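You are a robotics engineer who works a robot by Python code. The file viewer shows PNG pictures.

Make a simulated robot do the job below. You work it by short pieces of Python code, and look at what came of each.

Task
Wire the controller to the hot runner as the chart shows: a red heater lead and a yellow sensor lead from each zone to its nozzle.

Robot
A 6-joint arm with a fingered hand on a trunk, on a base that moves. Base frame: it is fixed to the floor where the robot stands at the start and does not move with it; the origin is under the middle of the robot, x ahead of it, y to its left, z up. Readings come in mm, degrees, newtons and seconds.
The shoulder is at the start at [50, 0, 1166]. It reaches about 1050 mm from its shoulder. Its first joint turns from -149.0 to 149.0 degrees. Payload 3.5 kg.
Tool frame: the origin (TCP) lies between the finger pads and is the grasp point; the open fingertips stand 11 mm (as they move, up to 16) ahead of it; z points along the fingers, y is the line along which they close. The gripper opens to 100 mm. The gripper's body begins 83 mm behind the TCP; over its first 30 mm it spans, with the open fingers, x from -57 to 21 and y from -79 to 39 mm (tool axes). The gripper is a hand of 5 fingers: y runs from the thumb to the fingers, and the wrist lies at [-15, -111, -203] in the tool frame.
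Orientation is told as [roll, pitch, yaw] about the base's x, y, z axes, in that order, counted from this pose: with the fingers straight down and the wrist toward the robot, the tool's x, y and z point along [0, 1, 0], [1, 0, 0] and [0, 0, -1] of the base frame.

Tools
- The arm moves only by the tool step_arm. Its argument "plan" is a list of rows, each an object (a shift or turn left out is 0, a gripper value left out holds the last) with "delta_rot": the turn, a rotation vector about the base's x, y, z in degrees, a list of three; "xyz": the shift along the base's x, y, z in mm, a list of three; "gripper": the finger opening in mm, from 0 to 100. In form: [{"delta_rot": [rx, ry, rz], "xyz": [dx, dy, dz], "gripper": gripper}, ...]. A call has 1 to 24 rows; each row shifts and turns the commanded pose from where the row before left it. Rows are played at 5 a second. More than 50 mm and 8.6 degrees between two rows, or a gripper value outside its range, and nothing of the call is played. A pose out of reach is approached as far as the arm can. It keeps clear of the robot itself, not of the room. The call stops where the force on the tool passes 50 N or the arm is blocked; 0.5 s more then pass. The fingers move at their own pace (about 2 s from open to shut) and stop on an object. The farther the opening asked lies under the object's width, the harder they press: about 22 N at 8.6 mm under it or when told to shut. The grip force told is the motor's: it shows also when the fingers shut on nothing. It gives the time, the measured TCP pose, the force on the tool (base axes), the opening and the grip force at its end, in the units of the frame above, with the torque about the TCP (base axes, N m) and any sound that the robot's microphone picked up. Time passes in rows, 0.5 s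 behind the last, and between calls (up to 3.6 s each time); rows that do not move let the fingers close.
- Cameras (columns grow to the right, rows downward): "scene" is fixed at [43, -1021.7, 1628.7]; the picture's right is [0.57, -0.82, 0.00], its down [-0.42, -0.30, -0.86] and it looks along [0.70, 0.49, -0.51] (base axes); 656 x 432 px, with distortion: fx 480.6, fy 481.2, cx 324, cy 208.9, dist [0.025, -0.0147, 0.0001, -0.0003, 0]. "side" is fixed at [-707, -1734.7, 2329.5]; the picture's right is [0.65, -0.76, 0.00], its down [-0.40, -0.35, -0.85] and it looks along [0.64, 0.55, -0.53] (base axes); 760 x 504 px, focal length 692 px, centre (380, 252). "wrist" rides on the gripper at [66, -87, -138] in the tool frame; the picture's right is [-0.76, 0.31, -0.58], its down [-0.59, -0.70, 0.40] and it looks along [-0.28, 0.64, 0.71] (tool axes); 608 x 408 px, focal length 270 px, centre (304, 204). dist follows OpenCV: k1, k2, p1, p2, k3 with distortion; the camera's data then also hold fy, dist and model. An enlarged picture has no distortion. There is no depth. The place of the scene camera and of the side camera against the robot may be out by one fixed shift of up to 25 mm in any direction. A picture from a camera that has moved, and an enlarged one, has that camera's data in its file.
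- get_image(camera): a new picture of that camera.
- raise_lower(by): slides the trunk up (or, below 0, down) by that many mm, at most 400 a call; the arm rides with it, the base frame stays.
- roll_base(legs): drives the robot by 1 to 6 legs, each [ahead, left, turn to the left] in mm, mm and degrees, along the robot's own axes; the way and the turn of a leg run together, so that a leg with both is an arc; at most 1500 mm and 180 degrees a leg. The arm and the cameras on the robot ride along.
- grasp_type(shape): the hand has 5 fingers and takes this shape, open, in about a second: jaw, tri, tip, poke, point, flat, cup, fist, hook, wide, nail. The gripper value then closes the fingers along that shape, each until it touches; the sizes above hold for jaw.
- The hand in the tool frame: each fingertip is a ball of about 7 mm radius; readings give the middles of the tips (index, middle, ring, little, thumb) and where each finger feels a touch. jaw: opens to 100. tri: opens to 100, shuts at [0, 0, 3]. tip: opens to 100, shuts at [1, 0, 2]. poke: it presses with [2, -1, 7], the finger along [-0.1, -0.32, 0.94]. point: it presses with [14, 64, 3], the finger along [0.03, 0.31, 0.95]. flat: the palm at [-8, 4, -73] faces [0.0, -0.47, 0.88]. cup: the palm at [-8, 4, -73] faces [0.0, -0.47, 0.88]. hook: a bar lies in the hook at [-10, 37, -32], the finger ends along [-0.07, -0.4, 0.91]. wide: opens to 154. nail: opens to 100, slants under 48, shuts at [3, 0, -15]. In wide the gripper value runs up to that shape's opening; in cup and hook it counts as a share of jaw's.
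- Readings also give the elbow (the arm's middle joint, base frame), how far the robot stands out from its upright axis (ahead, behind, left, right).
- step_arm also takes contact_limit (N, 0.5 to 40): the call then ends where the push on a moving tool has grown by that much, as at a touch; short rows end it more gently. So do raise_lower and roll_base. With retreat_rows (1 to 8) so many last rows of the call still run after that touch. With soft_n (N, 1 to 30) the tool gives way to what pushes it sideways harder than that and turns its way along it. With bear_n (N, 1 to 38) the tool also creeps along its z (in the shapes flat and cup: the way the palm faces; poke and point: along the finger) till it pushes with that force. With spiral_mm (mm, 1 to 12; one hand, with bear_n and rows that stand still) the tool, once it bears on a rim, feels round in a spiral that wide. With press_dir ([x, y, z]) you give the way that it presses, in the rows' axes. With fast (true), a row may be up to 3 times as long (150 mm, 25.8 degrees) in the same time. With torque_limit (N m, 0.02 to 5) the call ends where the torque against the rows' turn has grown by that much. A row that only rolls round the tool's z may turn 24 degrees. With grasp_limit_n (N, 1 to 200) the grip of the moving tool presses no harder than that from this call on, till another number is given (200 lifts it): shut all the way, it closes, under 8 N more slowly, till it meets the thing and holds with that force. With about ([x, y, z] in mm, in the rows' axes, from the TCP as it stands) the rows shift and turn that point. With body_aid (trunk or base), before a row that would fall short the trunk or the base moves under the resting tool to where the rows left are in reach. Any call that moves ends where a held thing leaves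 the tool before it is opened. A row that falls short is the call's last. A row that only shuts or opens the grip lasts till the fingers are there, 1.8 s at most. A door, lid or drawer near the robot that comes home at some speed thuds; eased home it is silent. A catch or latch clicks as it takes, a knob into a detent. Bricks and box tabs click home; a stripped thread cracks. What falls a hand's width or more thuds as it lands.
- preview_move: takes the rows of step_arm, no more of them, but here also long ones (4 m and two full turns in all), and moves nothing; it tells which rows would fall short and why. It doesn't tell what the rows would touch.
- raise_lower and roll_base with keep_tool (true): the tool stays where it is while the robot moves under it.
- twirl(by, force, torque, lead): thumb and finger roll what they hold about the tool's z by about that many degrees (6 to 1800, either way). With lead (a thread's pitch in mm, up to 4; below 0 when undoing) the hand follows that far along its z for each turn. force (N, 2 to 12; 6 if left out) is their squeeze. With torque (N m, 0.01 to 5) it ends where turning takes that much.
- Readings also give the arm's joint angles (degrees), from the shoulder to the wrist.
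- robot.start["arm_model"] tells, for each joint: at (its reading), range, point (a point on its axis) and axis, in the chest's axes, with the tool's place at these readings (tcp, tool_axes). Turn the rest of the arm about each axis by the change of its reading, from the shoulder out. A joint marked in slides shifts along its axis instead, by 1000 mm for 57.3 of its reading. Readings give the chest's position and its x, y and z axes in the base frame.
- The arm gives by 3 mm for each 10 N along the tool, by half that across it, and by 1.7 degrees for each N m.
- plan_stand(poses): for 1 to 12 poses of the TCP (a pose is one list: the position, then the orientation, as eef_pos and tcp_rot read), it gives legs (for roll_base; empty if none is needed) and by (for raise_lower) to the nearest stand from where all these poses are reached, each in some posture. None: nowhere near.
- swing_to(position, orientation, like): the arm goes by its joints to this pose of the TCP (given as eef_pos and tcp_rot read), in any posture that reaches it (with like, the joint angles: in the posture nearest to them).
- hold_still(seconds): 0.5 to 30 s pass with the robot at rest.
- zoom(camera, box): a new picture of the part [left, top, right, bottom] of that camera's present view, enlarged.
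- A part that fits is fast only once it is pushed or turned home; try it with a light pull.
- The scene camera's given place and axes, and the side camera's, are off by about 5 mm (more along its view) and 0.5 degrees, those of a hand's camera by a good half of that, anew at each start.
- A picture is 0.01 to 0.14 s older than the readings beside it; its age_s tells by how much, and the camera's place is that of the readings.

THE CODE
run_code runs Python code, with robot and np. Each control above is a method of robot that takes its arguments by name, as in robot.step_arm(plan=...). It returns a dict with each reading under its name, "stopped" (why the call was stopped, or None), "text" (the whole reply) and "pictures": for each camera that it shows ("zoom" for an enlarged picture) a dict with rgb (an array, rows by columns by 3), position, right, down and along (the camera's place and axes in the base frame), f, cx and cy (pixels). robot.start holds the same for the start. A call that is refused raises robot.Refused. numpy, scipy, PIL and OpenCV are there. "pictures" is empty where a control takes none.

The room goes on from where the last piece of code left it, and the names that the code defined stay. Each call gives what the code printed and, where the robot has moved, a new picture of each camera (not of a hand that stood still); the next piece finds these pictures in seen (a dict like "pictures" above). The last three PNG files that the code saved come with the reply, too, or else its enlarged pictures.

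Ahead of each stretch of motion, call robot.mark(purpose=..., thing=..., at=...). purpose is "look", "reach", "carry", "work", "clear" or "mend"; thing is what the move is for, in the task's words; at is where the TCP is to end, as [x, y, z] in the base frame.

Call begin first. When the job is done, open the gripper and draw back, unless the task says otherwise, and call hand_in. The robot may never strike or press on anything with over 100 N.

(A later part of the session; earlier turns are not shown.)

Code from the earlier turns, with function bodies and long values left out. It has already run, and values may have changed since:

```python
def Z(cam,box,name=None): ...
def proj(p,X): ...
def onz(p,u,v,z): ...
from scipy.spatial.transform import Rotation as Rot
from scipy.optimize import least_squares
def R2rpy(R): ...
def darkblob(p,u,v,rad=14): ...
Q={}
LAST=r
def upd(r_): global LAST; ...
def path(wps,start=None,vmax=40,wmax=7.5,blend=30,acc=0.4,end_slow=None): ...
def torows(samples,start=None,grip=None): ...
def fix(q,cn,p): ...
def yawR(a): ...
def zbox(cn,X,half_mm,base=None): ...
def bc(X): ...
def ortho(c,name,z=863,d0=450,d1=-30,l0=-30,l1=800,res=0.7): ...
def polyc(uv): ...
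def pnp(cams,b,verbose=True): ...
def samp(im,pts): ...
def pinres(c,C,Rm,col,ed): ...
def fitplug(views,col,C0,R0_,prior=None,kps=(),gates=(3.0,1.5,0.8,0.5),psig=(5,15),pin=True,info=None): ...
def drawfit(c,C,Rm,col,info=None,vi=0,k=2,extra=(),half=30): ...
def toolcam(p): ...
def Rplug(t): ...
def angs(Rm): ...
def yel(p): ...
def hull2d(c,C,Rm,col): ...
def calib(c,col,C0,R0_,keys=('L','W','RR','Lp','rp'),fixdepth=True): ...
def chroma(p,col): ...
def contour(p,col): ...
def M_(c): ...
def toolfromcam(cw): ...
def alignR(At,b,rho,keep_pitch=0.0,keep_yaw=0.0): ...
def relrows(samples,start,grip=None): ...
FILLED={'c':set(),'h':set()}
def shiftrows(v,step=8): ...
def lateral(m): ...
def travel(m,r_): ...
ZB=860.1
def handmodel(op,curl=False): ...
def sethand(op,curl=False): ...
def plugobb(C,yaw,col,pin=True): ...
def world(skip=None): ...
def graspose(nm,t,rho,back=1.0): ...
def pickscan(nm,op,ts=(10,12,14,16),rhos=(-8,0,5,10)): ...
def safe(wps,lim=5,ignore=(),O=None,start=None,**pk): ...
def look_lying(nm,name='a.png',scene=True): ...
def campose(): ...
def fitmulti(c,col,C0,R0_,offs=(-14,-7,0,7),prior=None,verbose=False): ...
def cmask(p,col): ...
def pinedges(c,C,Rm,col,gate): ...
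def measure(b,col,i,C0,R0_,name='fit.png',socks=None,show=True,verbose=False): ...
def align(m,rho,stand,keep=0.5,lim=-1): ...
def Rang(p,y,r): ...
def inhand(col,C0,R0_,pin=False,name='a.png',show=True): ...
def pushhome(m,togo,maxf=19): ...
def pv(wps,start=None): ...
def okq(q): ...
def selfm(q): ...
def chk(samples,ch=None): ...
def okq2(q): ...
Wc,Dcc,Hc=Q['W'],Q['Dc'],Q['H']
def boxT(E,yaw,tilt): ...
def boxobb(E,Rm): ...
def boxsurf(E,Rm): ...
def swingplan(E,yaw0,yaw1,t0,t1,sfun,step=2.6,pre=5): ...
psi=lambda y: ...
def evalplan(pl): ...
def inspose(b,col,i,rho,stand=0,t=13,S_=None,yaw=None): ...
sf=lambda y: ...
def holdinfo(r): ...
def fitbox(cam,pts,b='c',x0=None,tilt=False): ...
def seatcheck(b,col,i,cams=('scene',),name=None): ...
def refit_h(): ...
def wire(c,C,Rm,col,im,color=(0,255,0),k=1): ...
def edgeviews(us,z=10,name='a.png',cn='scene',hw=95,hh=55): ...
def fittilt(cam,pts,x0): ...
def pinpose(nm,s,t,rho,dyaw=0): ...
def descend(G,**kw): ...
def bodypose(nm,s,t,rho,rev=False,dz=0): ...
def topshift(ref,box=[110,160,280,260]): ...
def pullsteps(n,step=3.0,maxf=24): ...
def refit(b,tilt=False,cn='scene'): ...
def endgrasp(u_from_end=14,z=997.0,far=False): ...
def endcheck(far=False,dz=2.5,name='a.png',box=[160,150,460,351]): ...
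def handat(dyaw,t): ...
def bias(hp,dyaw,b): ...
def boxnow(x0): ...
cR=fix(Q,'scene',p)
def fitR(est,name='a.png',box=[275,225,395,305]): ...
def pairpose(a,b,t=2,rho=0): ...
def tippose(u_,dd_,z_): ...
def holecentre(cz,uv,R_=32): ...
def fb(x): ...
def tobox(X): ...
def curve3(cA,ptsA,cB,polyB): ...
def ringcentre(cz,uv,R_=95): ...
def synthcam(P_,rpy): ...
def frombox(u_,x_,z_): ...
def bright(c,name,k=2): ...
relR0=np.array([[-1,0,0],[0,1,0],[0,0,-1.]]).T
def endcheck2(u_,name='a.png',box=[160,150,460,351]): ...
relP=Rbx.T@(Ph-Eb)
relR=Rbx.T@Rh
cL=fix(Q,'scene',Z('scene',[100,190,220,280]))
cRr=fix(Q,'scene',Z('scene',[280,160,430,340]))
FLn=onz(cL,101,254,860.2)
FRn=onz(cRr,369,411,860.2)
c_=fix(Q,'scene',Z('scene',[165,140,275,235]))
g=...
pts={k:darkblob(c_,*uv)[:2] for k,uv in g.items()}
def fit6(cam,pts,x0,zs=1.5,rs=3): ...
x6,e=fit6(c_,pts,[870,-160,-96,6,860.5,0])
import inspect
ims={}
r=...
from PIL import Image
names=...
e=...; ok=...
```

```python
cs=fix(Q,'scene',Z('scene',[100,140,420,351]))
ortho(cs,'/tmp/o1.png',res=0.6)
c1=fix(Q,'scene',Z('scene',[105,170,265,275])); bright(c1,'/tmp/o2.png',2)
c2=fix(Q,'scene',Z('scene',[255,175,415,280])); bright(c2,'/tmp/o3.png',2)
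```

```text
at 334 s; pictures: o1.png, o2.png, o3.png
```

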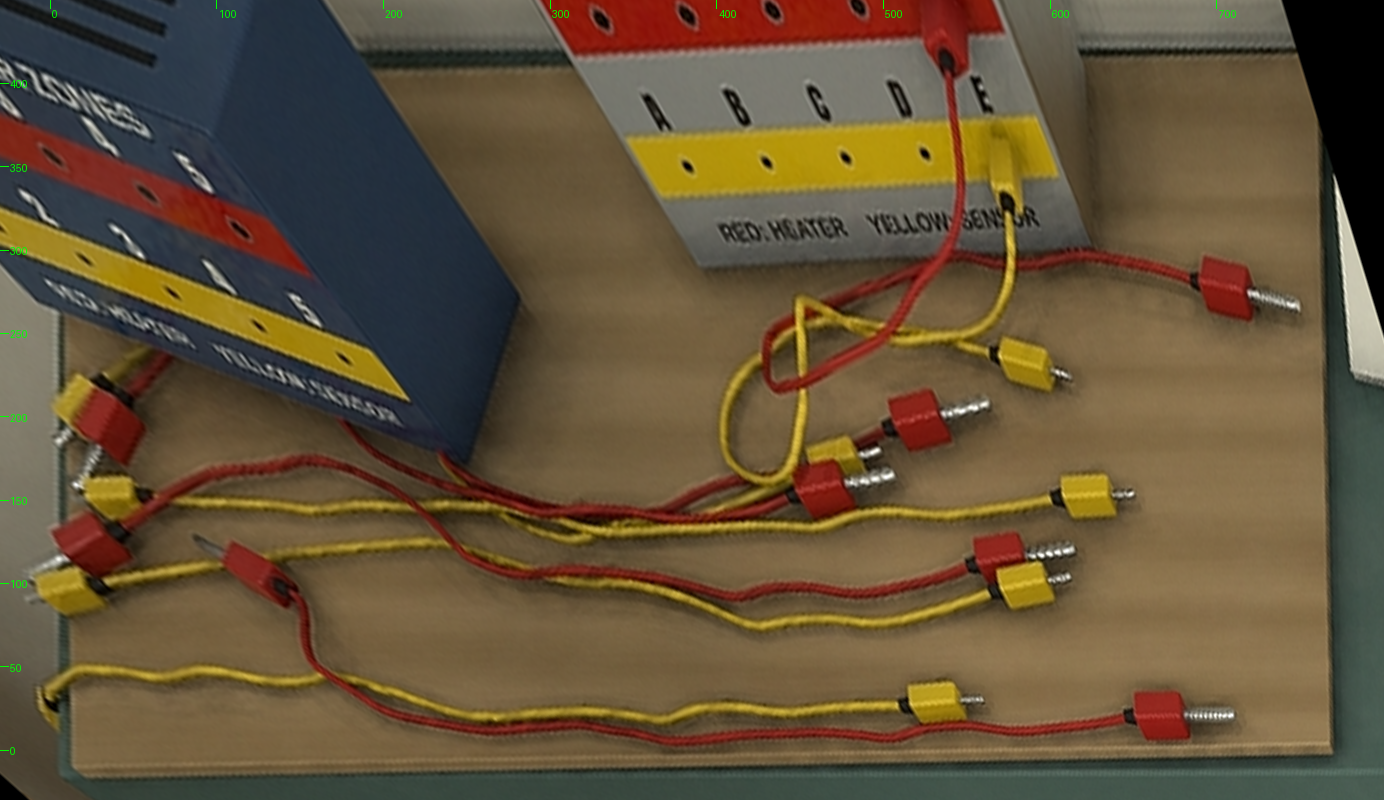

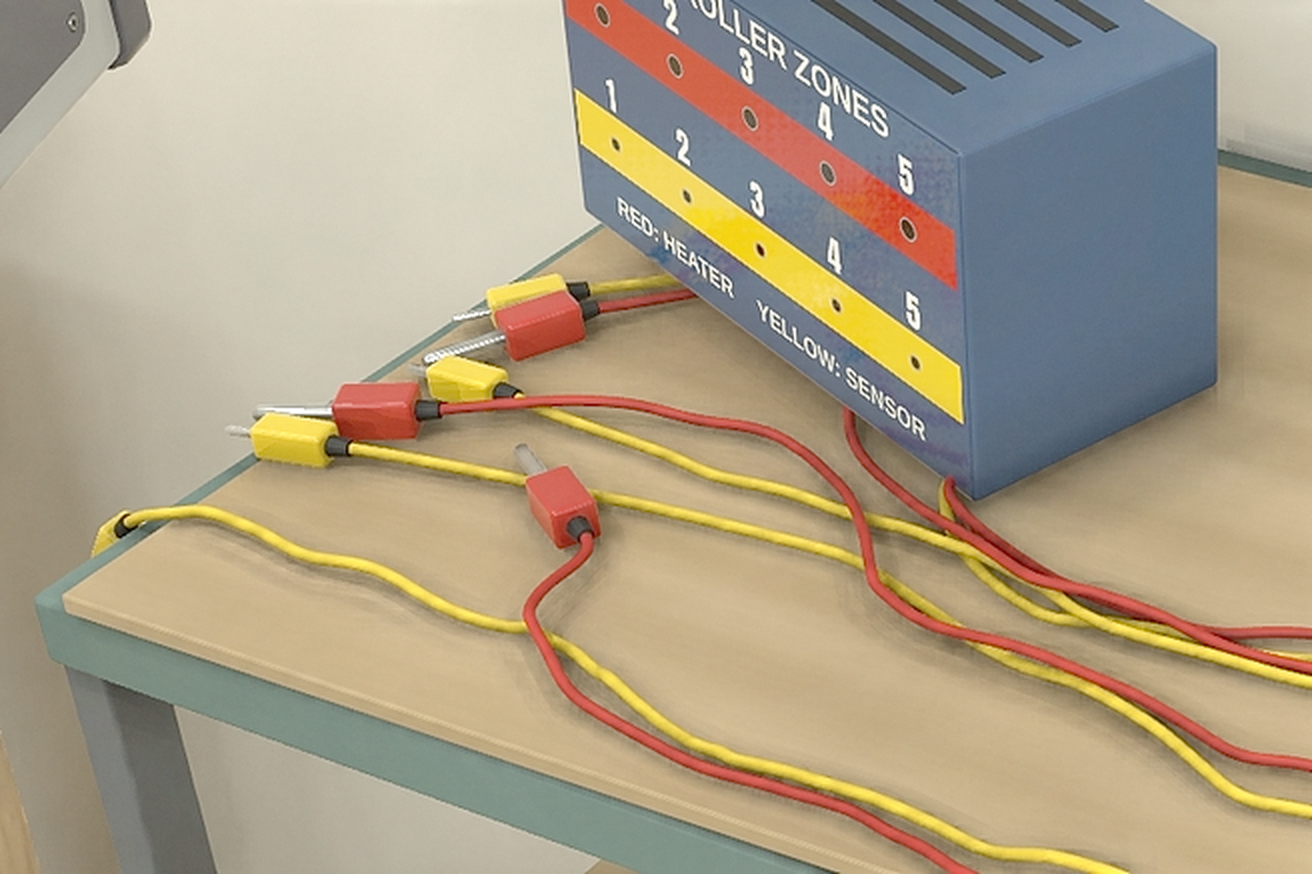

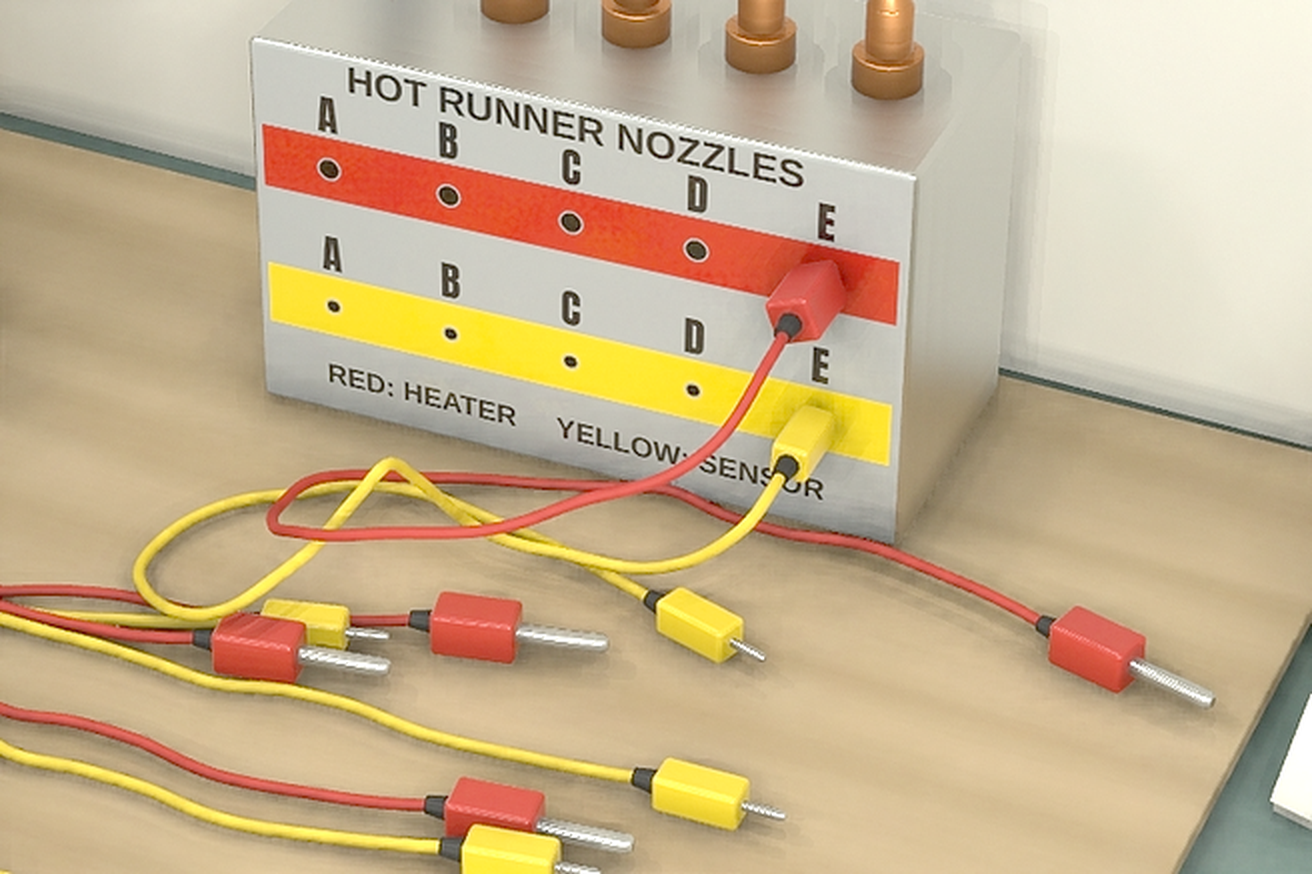

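```python
Eb,Rm=boxT([x6[0],x6[1],x6[4]],x6[2],x6[3]); Rm=Rm@Rot.from_euler('x',x6[5],degrees=True).as_matrix()
endcheck2(-Wc/2,'/tmp/a.png',box=[150,150,450,351])
Pc,Rc,Pn,Rn=campose(); print(Pc,R2rpy(Rc),Pn)
print('tcp in box',tobox(Pc),'rel rot',Rot.from_matrix(Rm.T@Rc).as_euler('xyz',degrees=True))
print(relP,relR,relR0)
for t in LAST['fingertips']: print(tobox(Pc+Rc@np.array(t)).round(1))
```

```text
0 [ 22.4 -57.1  -6.5]
109.02033971307232 [16.2 51.7 -4.3]
[ 903.3   50.4 1020.5] [ 4.4 -0.7 -4.6] [ 903.4   51.6 1021.4]
tcp in box [-99.9  58.4 139.6] rel rot [ 178.9    1.5 -176.7]
[-221.7    6.   138.8] [[-1. -0.  0.]
 [-0.  1.  0.]
 [-0.  0. -1.]] [[-1.  0.  0.]
 [ 0.  1.  0.]
 [ 0.  0. -1.]]
[-109.8  117.6  142.6]
[-92.8 116.  138. ]
[-76.1 117.9 142.4]
[-59.9 104.7 158.1]
[-105.1   -1.   135.4]
at 334 s; pictures: a.png
```

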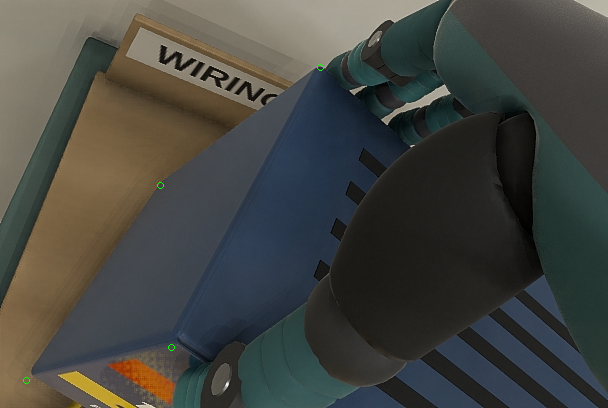

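```python
Eb=Eb+Rm@np.array([0,1.5,0]); 
tg=frombox(-103,60.0,135.3); Rg=Rm@relR0
robot.mark(purpose='mend',thing='controller',at=[float(x) for x in tg])
r=upd(robot.step_arm(plan=[{'gripper':116},{},{}])); holdinfo(r)
x6b,c_=boxnow(np.array([x6[0],x6[1],x6[2],x6[3],x6[4]]))
endcheck2(-Wc/2,'/tmp/a.png',box=[150,150,450,351])
Pc,Rc,Pn,Rn=campose(); print(Pc,R2rpy(Rc),tg,R2rpy(Rg)); print(r['fingertips'])
```

```text
[901.1, 51.7, 1022.2] [4.0, -1.1, -4.0] F [-0.5, -0.4, -0.3] M [0.02, 0.04, 0.0] 0.0 [None, None, None, None, [-0.1, -65.4, 6.1]] None None
box [ 873.1 -147.6  -97.2    5.2  858.7] err 11.66 10
0 [ 23.5 -55.6  -4.8]
109.02033971307232 [16.1 53.2 -2.1]
[ 903.4   49.6 1022.4] [ 4.2 -1.  -4. ] [ 906.8   53.5 1016.4] [ 5.8  0.7 -7.8]
[[5.2, 64.0, -4.5], [-10.9, 65.6, -1.3], [-28.1, 65.8, -5.1], [-43.2, 60.9, -25.9], [0.0, -65.9, -0.9]]
at 337 s; pictures: scene, wrist, side, a.png
```

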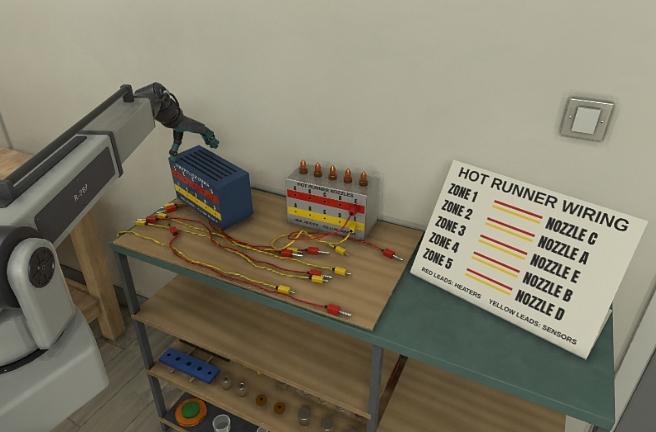

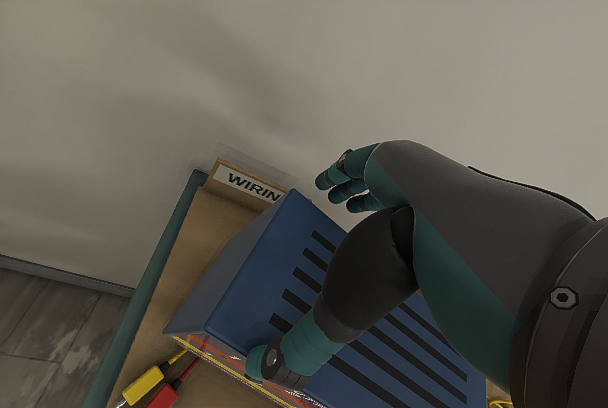

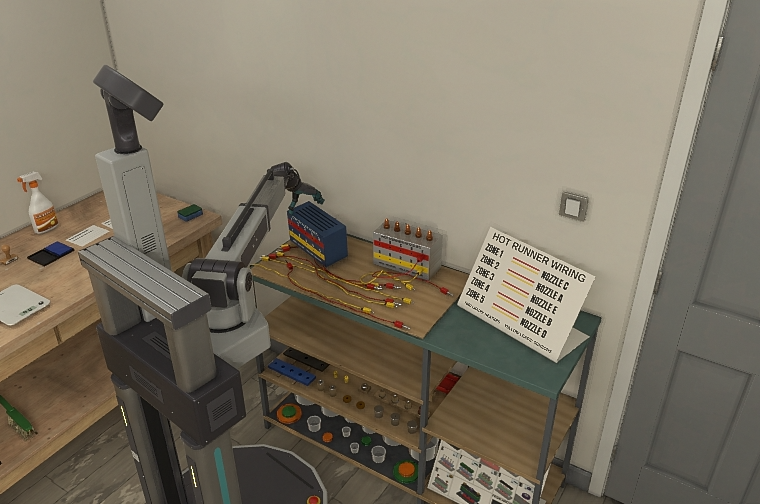

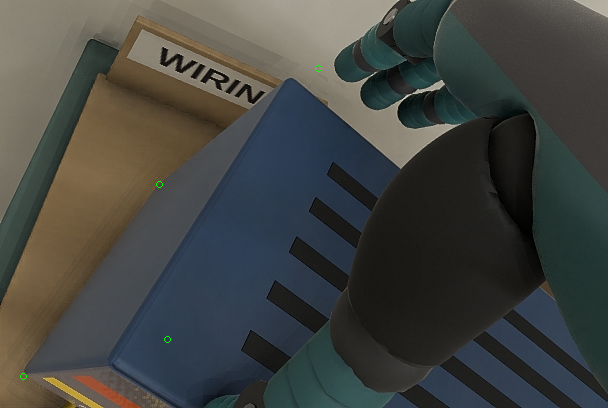

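```python
c1=fix(Q,'scene',Z('scene',[150,135,280,235])); bright(c1,'/tmp/o2.png',2)
print(c1['rgb'].shape)
w=fix(Q,'wrist',Z('wrist',[130,170,490,408])); bright(w,'/tmp/o3.png',2); print(w['rgb'].shape)
```

```text
(437, 656, 3)
(408, 608, 3)
at 337 s; pictures: o2.png, o3.png
```

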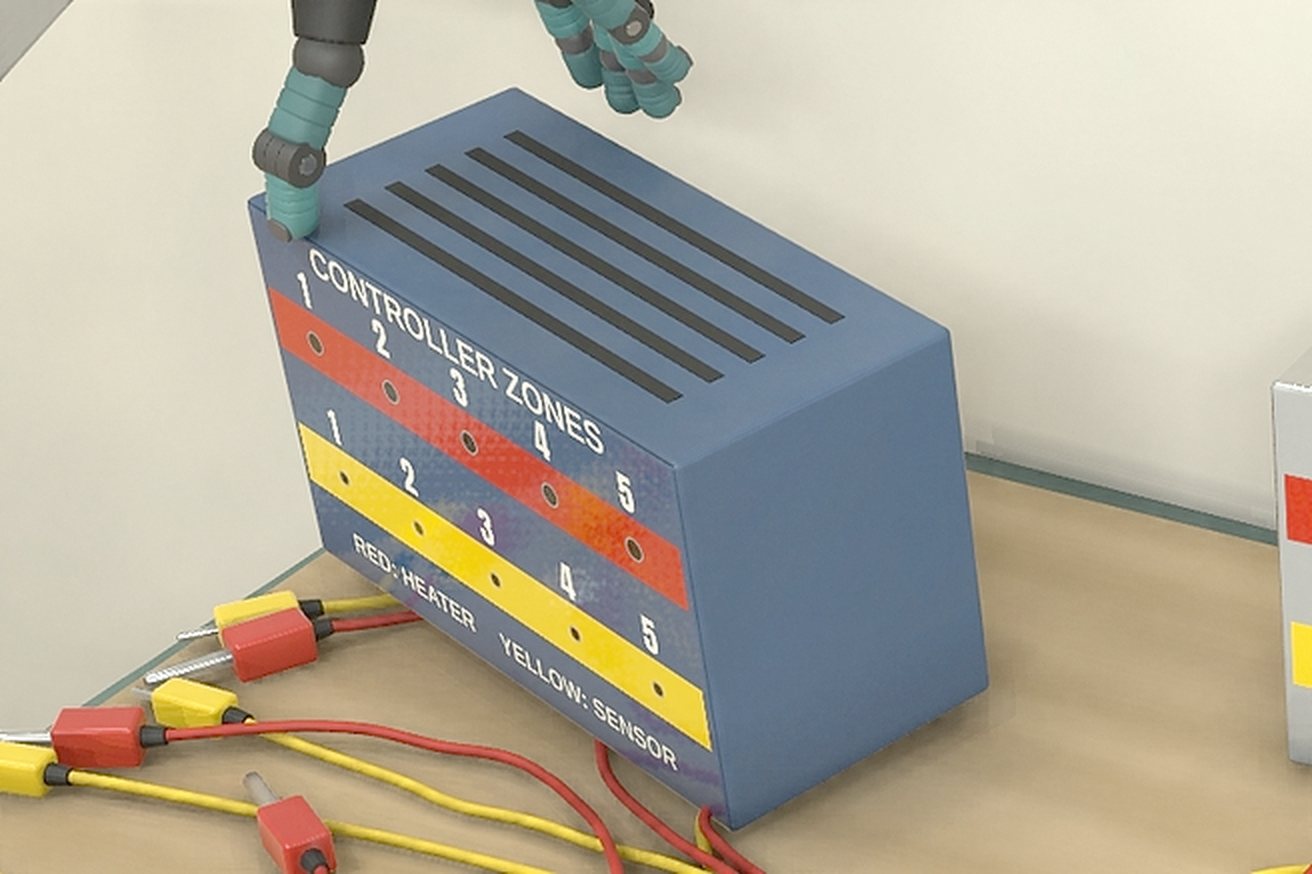

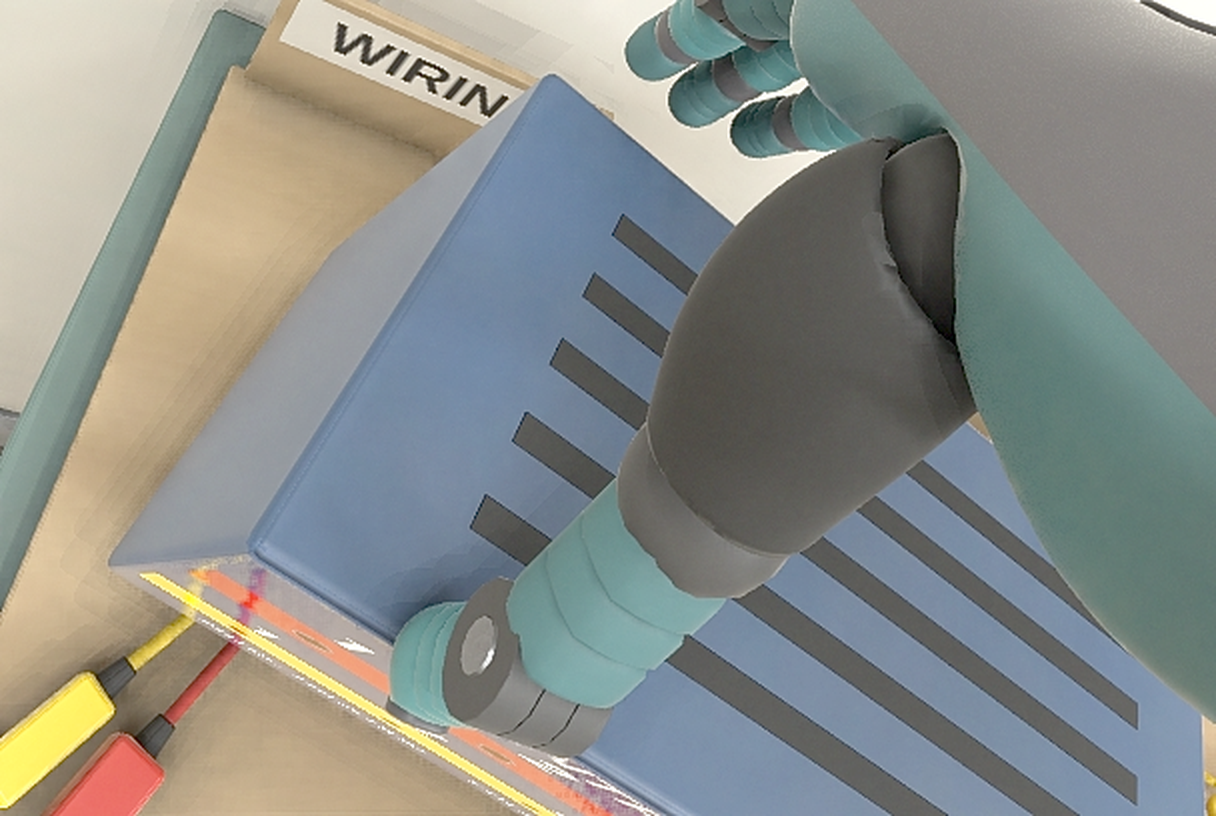

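```python
def boxpose6(x):
    E,R_=boxT([x[0],x[1],x[4]],x[2],x[3]); return E,R_@Rot.from_euler('x',x[5],degrees=True).as_matrix()
def fitgen(obs,x0,prior=None):
    """obs: list of (cam,(u,x,z) in box,(px,py),sigma)"""
    def f(x):
        E,R_=boxpose6(x); o=[(proj(c,E+R_@np.array([b[0]-Wc/2,b[1]-Dcc/2,b[2]]))-np.array(uv))/s for c,b,uv,s in obs]
        return np.r_[np.concatenate(o),prior(x) if prior else []]
    s=least_squares(f,x0); return s.x,s.fun
def corners(E,R_,show=True):
    o={k:E+R_@np.array([u-Wc/2,x_-Dcc/2,0]) for k,(u,x_) in dict(FF=(Wc/2,0),BF=(Wc/2,Dcc),FN=(-Wc/2,0),BN=(-Wc/2,Dcc)).items()}
    if show: print({k:(bc(v).round().tolist(),round(v[2]-ZB,1)) for k,v in o.items()})
    return o
sr=[(316,343),(391,391),(470,442),(550,494),(634,549)]; sy=[(345,478),(418,528),(495,580),(575,634),(658,690)]
ob_=[]
for i in range(5):
    ob_.append((c1,((i-2)*Q['s'],0,Q['zr']),darkblob(c1,sr[i][0]/2,sr[i][1]/2,8)[:2],0.3)); ob_.append((c1,((i-2)*Q['s'],0,Q['zy']),darkblob(c1,sy[i][0]/2,sy[i][1]/2,8)[:2],0.3))
h=Wc/2
for b,uv in [((-h,0,Hc),(248,203)),((-h,Dcc,Hc),(514,87)),((h,Dcc,Hc),(948,330)),((h,0,Hc),(677,468)),((h,0,0),(731,830)),((h,Dcc,0),(988,689)),((-h,0,0),(325,549))]: ob_.append((c1,b,np.array(uv)/2,1.0))
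ow=[(w,b,np.array(uv)/2,1.5) for b,uv in [((-h,Dcc,Hc),(552,73)),((-h,0,Hc),(247,548)),((-h,0,0),(110,565)),((-h,Dcc,0),(330,256))]]
xa,f_=fitgen(ob_,x6); print(xa,np.abs(f_).max()); corners(*boxpose6(xa))
xb,f_=fitgen(ob_+ow,x6); print(xb,np.abs(f_).max(),f_[-8:]); corners(*boxpose6(xb))
print('before'); corners(*boxpose6(x6))
E_,R_=boxpose6(xb); Ea,Ra=boxpose6(x6); rv=Rot.from_matrix(Ra.T@R_).as_rotvec(); print('rotation in box frame',np.degrees(rv))
Eb,Rm=E_,R_
Pc,Rc,Pn,Rn=campose()
for t in LAST['fingertips']: print(tobox(Pc+Rc@np.array(t)).round(1))
```

```text
[ 873.9 -145.9  -97.8    3.2  860.4    3.5] 2.721606387904444
{'FF': ([176.0, 245.0], np.float64(-3.0)), 'BF': ([280.0, 277.0], np.float64(3.7)), 'FN': ([243.0, 17.0], np.float64(10.2)), 'BN': ([348.0, 49.0], np.float64(16.9))}
[ 870.1 -150.4  -98.1    3.1  863.4    3.5] 5.08949437733088 [-1.9  0.1 -4.7  4.  -5.1  2.7 -0.5 -0.3]
{'FF': ([172.0, 249.0], np.float64(0.0)), 'BF': ([276.0, 281.0], np.float64(6.6)), 'FN': ([240.0, 21.0], np.float64(12.8)), 'BN': ([344.0, 53.0], np.float64(19.4))}
before
{'FF': ([171.0, 250.0], np.float64(0.1)), 'BF': ([276.0, 281.0], np.float64(-1.2)), 'FN': ([238.0, 23.0], np.float64(24.1)), 'BN': ([343.0, 53.0], np.float64(22.7))}
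rotation in box frame [ 4.2 -2.7 -0.2]
[-101.6  131.9  148.9]
[-85.7 134.4 145.3]
[-68.5 136.1 148.6]
[-52.6 133.3 169.2]
[-87.    2.6 151.3]
at 337 s; pictures: none, as the robot has not moved
```

```python
Eb,Rm=boxpose6(xb); Rg=Rm@relR0
Pc,Rc,Pn,Rn=campose(); print(tobox(Pc))
w1=(frombox(-101,59,151),Rg); w2=(frombox(-103,59,135.5),Rg)
robot.mark(purpose='mend',thing='controller',at=[float(x) for x in w2[0]])
sm=path([w1,w2],start=(Pc,Rc),vmax=9,blend=3); print(len(sm),chk(sm),[tobox(p).round(1) for p,_ in sm])
r=upd(robot.step_arm(plan=torows(sm,start=(Pc,Rc),grip=124),contact_limit=6)); holdinfo(r)
endcheck2(-Wc/2,'/tmp/a.png',box=[150,150,450,351])
Pc,Rc,Pn,Rn=campose(); print(tobox(Pc))
for t in LAST['fingertips']: print(tobox(Pc+Rc@np.array(t)).round(1))
```

```text
[-91.8  68.2 147.3]
5 [] [array([-94.2,  65.9, 148.3]), array([-98.8,  61.2, 150.1]), array([-101.7,   59. ,  145.7]), array([-102.6,   59. ,  138.9]), array([-103. ,   59. ,  135.5])]
[892.6, 61.7, 1004.6] [3.1, -2.6, -9.4] F [0.7, 0.0, 0.0] M [0.01, 0.01, 0.02] 0.1 [None, None, None, None, None] None None
0 [ 17.3 -56.5 -14.6]
109.02033971307232 [ 19.3  52.5 -16.2]
[-100.8   56.   129.1]
[-105.3  124.   136.5]
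[-88.2 124.9 131.6]
[-71.5 125.6 134.7]
[-56.7 119.7 157.2]
[-102.2  -14.2  132.6]
at 339 s; pictures: scene, wrist, side, a.png
```

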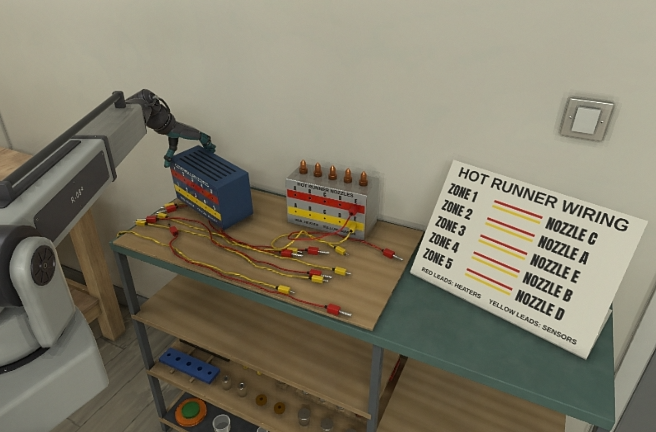

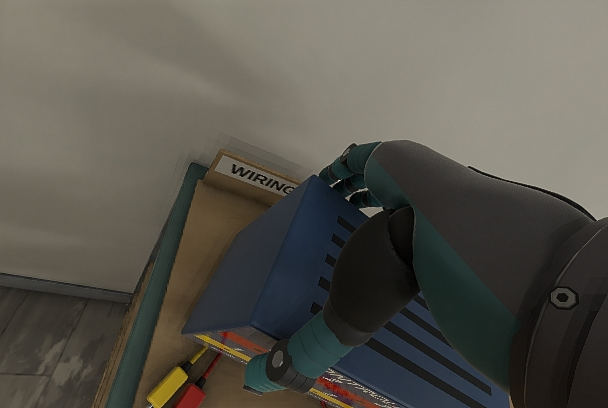

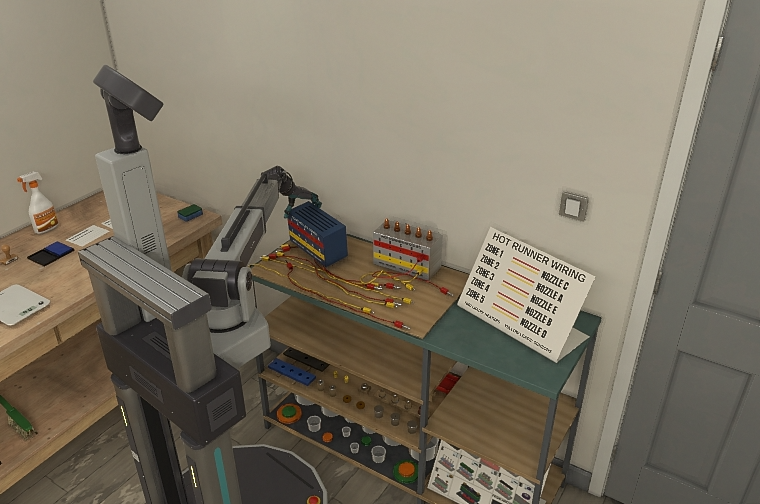

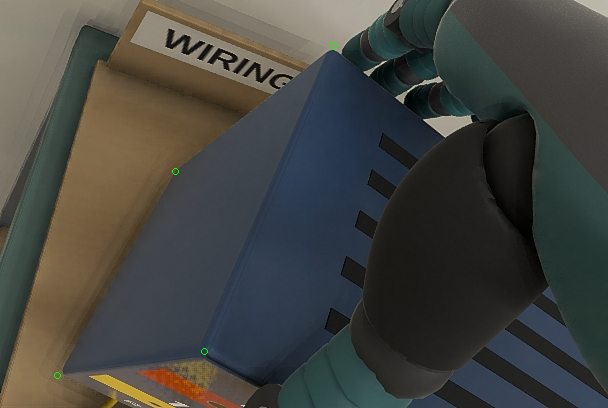

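```python
d=Rm@np.array([-1.0,3.0,5.0])
r=upd(robot.step_arm(plan=[{'xyz':[float(x) for x in d],'gripper':120},{}])); holdinfo(r)
Pc,Rc,Pn,Rn=campose(); print(tobox(Pc))
tb=tobox(Pc)
if 132.5<tb[2]<136.5:
    r=upd(robot.step_arm(plan=[{'gripper':60},{},{}])); holdinfo(r); print(r['fingertips'])
    endcheck2(-Wc/2,'/tmp/a.png',box=[150,150,450,351]); Pc,Rc,Pn,Rn=campose(); print(tobox(Pc))
```

```text
[895.1, 60.7, 1009.0] [3.2, -2.5, -9.4] F [-0.3, 0.1, -0.7] M [0.03, 0.02, 0.01] 0.0 [None, None, None, None, [-1.0, -56.9, -9.8]] None None
[-102.    58.8  134.3]
[894.5, 62.3, 1011.1] [3.2, -2.5, -9.4] F [-3.6, -0.3, 3.8] M [0.06, 0.23, 0.27] 21.8 [[6.9, 52.0, -10.2], [-10.8, 53.2, 2.0], [-27.7, 52.9, -9.5], None, [0.2, -58.2, -5.4]] None None
[[6.0, 58.1, -1.7], [-11.7, 57.9, 3.2], [-27.9, 60.4, -1.0], [-42.8, 49.8, -18.6], [0.1, -61.5, 1.0]]
0 [ 15.2 -58.3  -7.5]
109.02033971307232 [17.3 50.7 -9.3]
[-102.8   57.9  136.1]
at 341 s; pictures: scene, wrist, side, a.png
```

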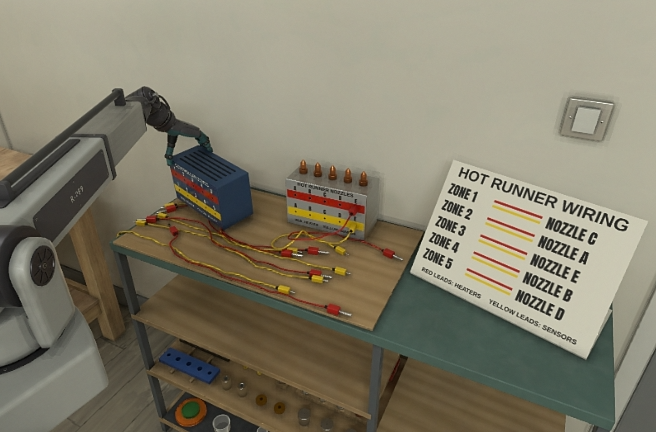

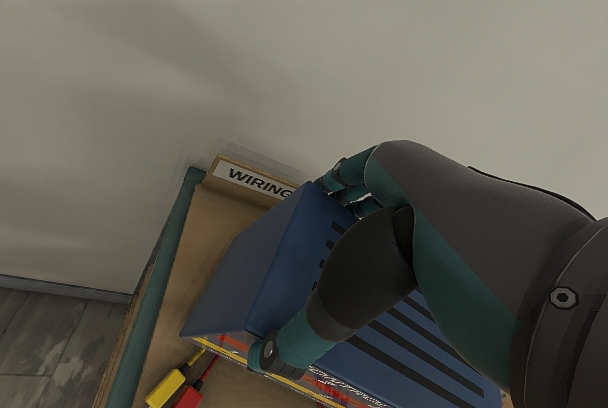

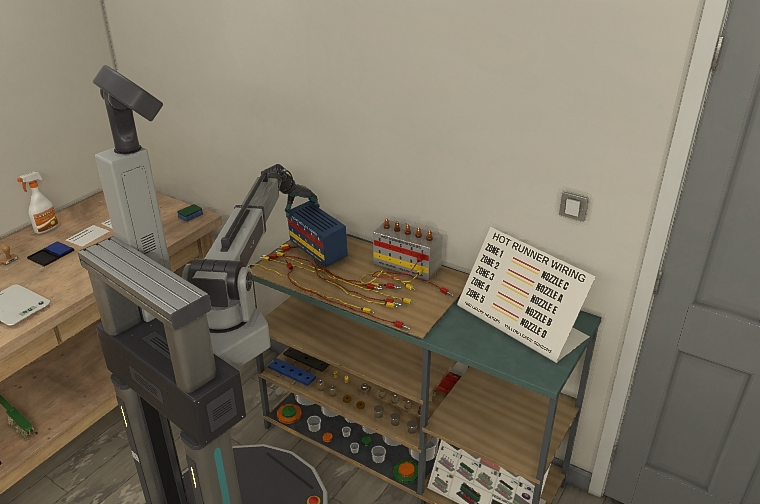

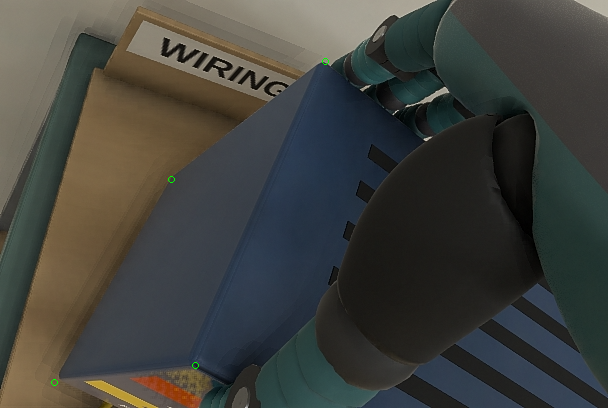

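```python
CORN=dict(FF=np.array([0,-Dcc/2,0]),BF=np.array([0,Dcc/2,0]),FN=np.array([-Wc,-Dcc/2,0]),BN=np.array([-Wc,Dcc/2,0]))
def boxat(corner,Pcn,yaw,tilt,roll=0):
    R_=yawR(yaw)@Rot.from_euler('y',tilt,degrees=True).as_matrix()@Rot.from_euler('x',roll,degrees=True).as_matrix()
    return np.array(Pcn)-R_@CORN[corner],R_
def handof(bp,ax=0,dz=0,lat=0):
    E,R_=bp; U=R_[:,0].copy(); U[2]=0; U/=np.linalg.norm(U)
    return (E+R_@relP+U*ax+np.cross([0,0,1],U)*lat+[0,0,dz],R_@relR)
def boxF(r,yaw):
    F=np.array(r.get('mean force') or r['force']); M=np.array(r['moment']); A=yawR(yaw)
    print('F axial,back,up',(A.T@F).round(1),'M',(A.T@M).round(2),'grip',r['grasp_force'],r.get('touch'),r['stopped'],r.get('heard'))
Pc,Rc,Pn,Rn=campose(); relP=Rm.T@(Pc-Eb); relR=Rm.T@Rc
cn=corners(Eb,Rm); FFp=cn['FF'].copy(); ya=xb[2]
h0=handof(boxat('FF',FFp,ya,xb[3],xb[5])); print(h0[0]-Pc)
sm=[]
for k in range(1,9):
    f=np.clip((k-2)/6,0,1); tk=min(k/3,1)
    sm.append(handof(boxat('FF',FFp,ya,xb[3]+(9-xb[3])*f,xb[5]*(1-min(1,f*1.3))),ax=3*tk,dz=7.6*tk))
print(chk(sm)); 
robot.mark(purpose='mend',thing='controller',at=[float(x) for x in sm[-1][0]])
r=upd(robot.step_arm(plan=torows(sm,start=h0)+[{},{}])); holdinfo(r); boxF(r,ya); CMD=sm[-1]
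Eb,Rm=boxat('FF',FFp,ya,9,0); endcheck2(-Wc/2,'/tmp/a.png',box=[150,150,450,351]); Pc,Rc,Pn,Rn=campose(); print(tobox(Pc),Rot.from_matrix(Rm.T@Rc).as_euler('xyz',degrees=True))
```

```text
{'FF': ([172.0, 249.0], np.float64(0.0)), 'BF': ([276.0, 281.0], np.float64(6.6)), 'FN': ([240.0, 21.0], np.float64(12.8)), 'BN': ([344.0, 53.0], np.float64(19.4))}
[0. 0. 0.]
[]
[901.9, 44.1, 1027.7] [8.8, 0.7, -8.7] F [0.0, 7.6, -15.4] M [-0.04, -0.2, 0.28] 22.0 [[9.5, 54.0, -5.1], [-10.0, 53.6, -1.3], [-27.2, 55.0, -5.7], None, [2.3, -55.8, -2.4]] None None
F axial,back,up [ -7.1  -1.3 -15.7] M [ 0.2 -0.   0.3] grip 22.0 [[9.5, 54.0, -5.1], [-10.0, 53.6, -1.3], [-27.2, 55.0, -5.7], None, [2.3, -55.8, -2.4]] None None
0 [ 16.1 -59.6  -6.9]
109.02033971307232 [17.5 49.4 -8.2]
[-102.2   59.3  136.9] [-179.4    0.1  179.3]
at 344 s; pictures: scene, wrist, side, a.png
```

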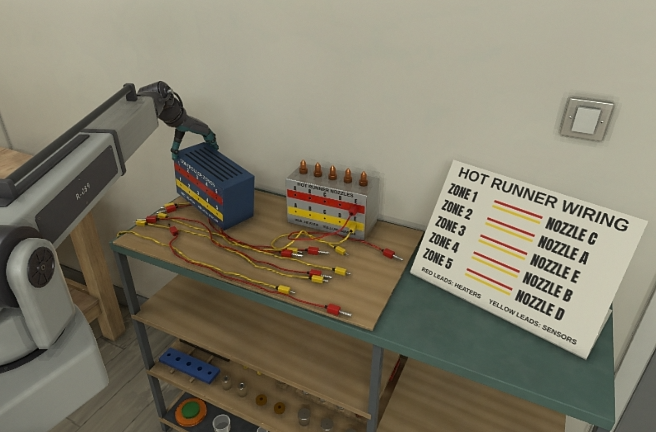

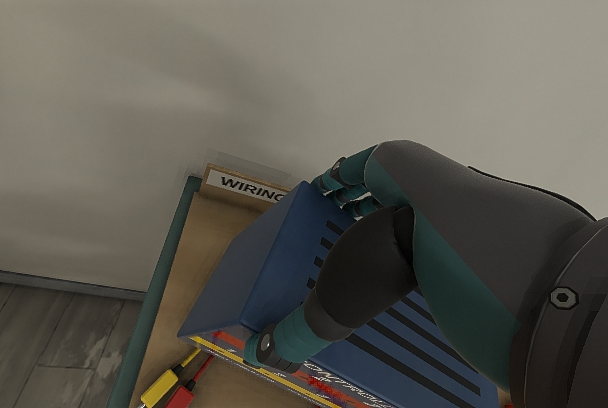

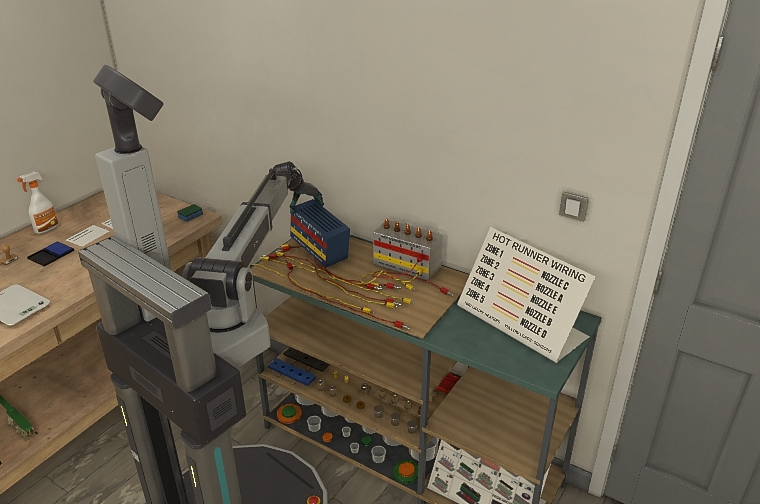

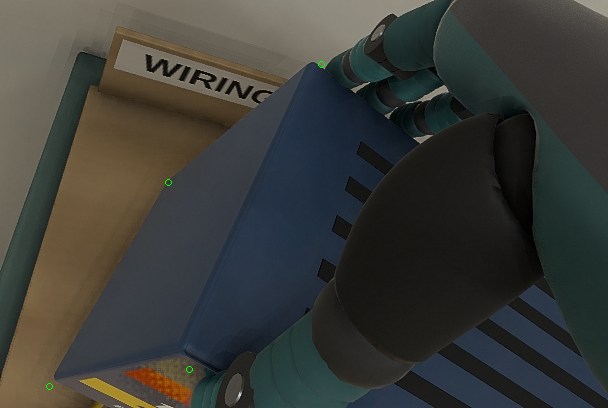

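```python
BFp=corners(Eb,Rm)['BF'].copy()
sm=[]; n=8
prof=np.cumsum([0.5,0.9,1,1,1,1,0.9,0.5]); prof/=prof[-1]
for f in prof: sm.append(handof(boxat('BF',BFp,ya-14.0*f,9-1.2*max(0,(f-0.6)/0.4),0),ax=3-0.8*min(1,3*f),dz=7.6))
print(chk(sm)); corners(*boxat('BF',BFp,ya-14,7.8,0))
robot.mark(purpose='mend',thing='controller',at=[float(x) for x in sm[-1][0]])
r=upd(robot.step_arm(plan=torows(sm,start=CMD)+[{},{}])); CMD=sm[-1]; ya=ya-14; holdinfo(r); boxF(r,ya)
Eb,Rm=boxat('BF',BFp,ya,7.8,0); endcheck2(-Wc/2,'/tmp/a.png',box=[150,150,450,351]); Pc,Rc,Pn,Rn=campose(); print(tobox(Pc),Rot.from_matrix(Rm.T@Rc).as_euler('xyz',degrees=True))
def boxfit(x0,cams=('scene',)):
    x=np.array(x0,float)
    for it in range(2):
        E,R_=boxpose6(x); ob=[]
        for cn_ in cams:
            c_=fix(Q,cn_,zbox(cn_,E+R_@[-Wc/2,-Dcc/2,65],85))
            for k in 'ry':
                for i in range(5):
                    if (k,i) in FILLED['c']: continue
                    b=((i-2)*Q['s'],0,Q['z'+k]); X=E+R_@np.array([b[0]-Wc/2,-Dcc/2,b[2]])
                    try: ob.append((c_,b,darkblob(c_,*proj(c_,X),rad=11)[:2],0.3))
                    except Exception: pass
        pr=lambda x_:[(min(v[2] for v in corners(*boxpose6(x_),show=False).values())-860.3)/0.5,(x_[5]-x0[5])/2]
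        x,f_=fitgen(ob,x,pr)
        keep=[o for j,o in enumerate(ob) if np.abs(f_[2*j:2*j+2]).max()<max(4,np.percentile(np.abs(f_[:-2]),80))]
        x,f_=fitgen(keep,x,pr)
    print('box',x.round(1),'n',len(keep),'err',np.abs(f_[:-2]).max().round(1)); corners(*boxpose6(x)); return x
x6=boxfit([Eb[0],Eb[1],ya,7.5,Eb[2],0])
```

```text
{'FF': ([172.0, 249.0], np.float64(0.0)), 'BF': ([276.0, 280.0], np.float64(0.0)), 'FN': ([239.0, 24.0], np.float64(37.3)), 'BN': ([344.0, 55.0], np.float64(37.3))}
[]
{'FF': ([182.0, 225.0], np.float64(0.0)), 'BF': ([276.0, 280.0], np.float64(0.0)), 'FN': ([303.0, 22.0], np.float64(32.3)), 'BN': ([397.0, 78.0], np.float64(32.3))}
[952.7, 47.2, 1022.6] [7.9, 0.7, -22.6] F [-0.6, 7.8, -15.7] M [-0.07, -0.2, 0.3] 21.6 [[8.4, 55.2, -3.7], [-10.3, 55.5, -1.3], [-26.1, 55.6, -5.2], None, [3.1, -54.8, -1.1]] None None
F axial,back,up [ -7.   -3.3 -16.4] M [0.2 0.  0.3] grip 21.6 [[8.4, 55.2, -3.7], [-10.3, 55.5, -1.3], [-26.1, 55.6, -5.2], None, [3.1, -54.8, -1.1]] None None
0 [ 16.  -60.7  -8.6]
109.02033971307232 [17.  48.3 -9.9]
[-102.5   60.4  135.3] [-179.3    0.   179.5]
box [ 871.8 -140.6 -112.1    6.   860.8   -0.9] n 10 err 0.9
{'FF': ([180.0, 228.0], np.float64(1.6)), 'BF': ([274.0, 283.0], np.float64(-0.2)), 'FN': ([301.0, 24.0], np.float64(26.4)), 'BN': ([395.0, 80.0], np.float64(24.6))}
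at 347 s; pictures: scene, wrist, side, a.png
```

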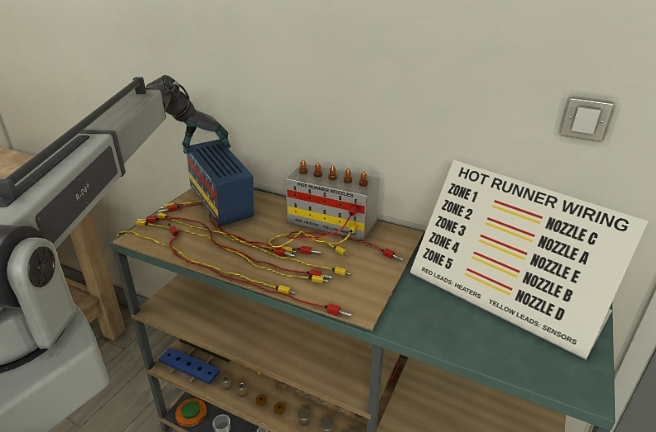

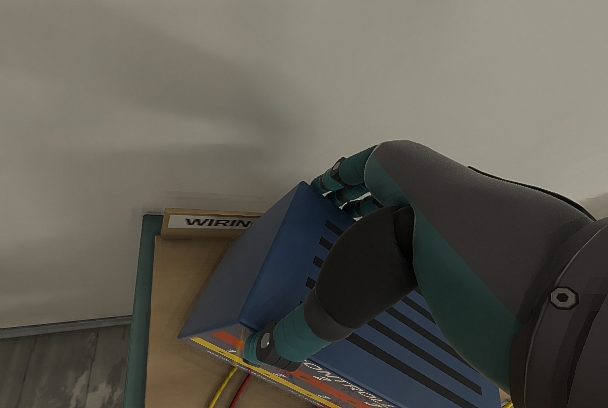

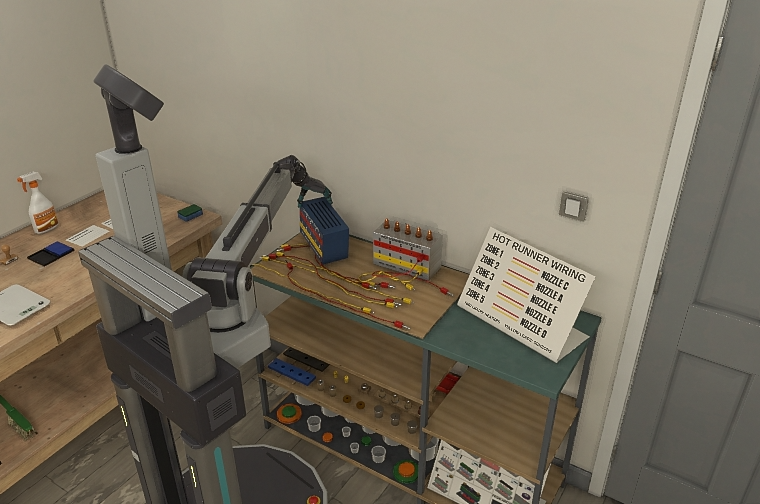

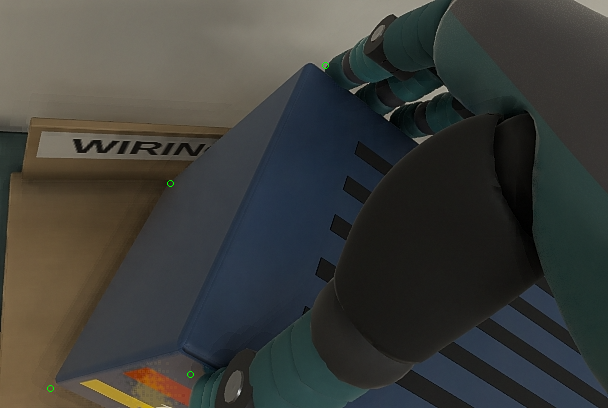

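```python
U=yawR(ya)[:,0]; Dv=yawR(ya)[:,1]
d=-1.6*U-0.8*Dv+np.array([0,0,-2.6])
r=upd(robot.step_arm(plan=[{'xyz':[float(x) for x in d]},{},{}])); holdinfo(r); boxF(r,ya)
x6=boxfit(x6)
```

```text
[953.1, 47.4, 1023.1] [7.9, 0.7, -22.7] F [0.4, 4.0, -11.0] M [-0.09, -0.14, 0.28] 21.6 [[7.0, 54.9, -3.9], [-10.0, 55.4, -0.9], [-27.2, 55.1, -4.7], None, [2.3, -54.8, -1.0]] None None
F axial,back,up [ -4.2  -2.5 -12.3] M [ 0.2 -0.   0.3] grip 21.6 [[7.0, 54.9, -3.9], [-10.0, 55.4, -0.9], [-27.2, 55.1, -4.7], None, [2.3, -54.8, -1.0]] None None
box [ 871.7 -140.7 -112.1    5.9  860.8   -1. ] n 10 err 1.0
{'FF': ([180.0, 228.0], np.float64(1.7)), 'BF': ([274.0, 283.0], np.float64(-0.2)), 'FN': ([301.0, 24.0], np.float64(26.1)), 'BN': ([395.0, 80.0], np.float64(24.3))}
at 348 s; pictures: scene, wrist, side, 828_zoom.png, 830_zoom.png
```

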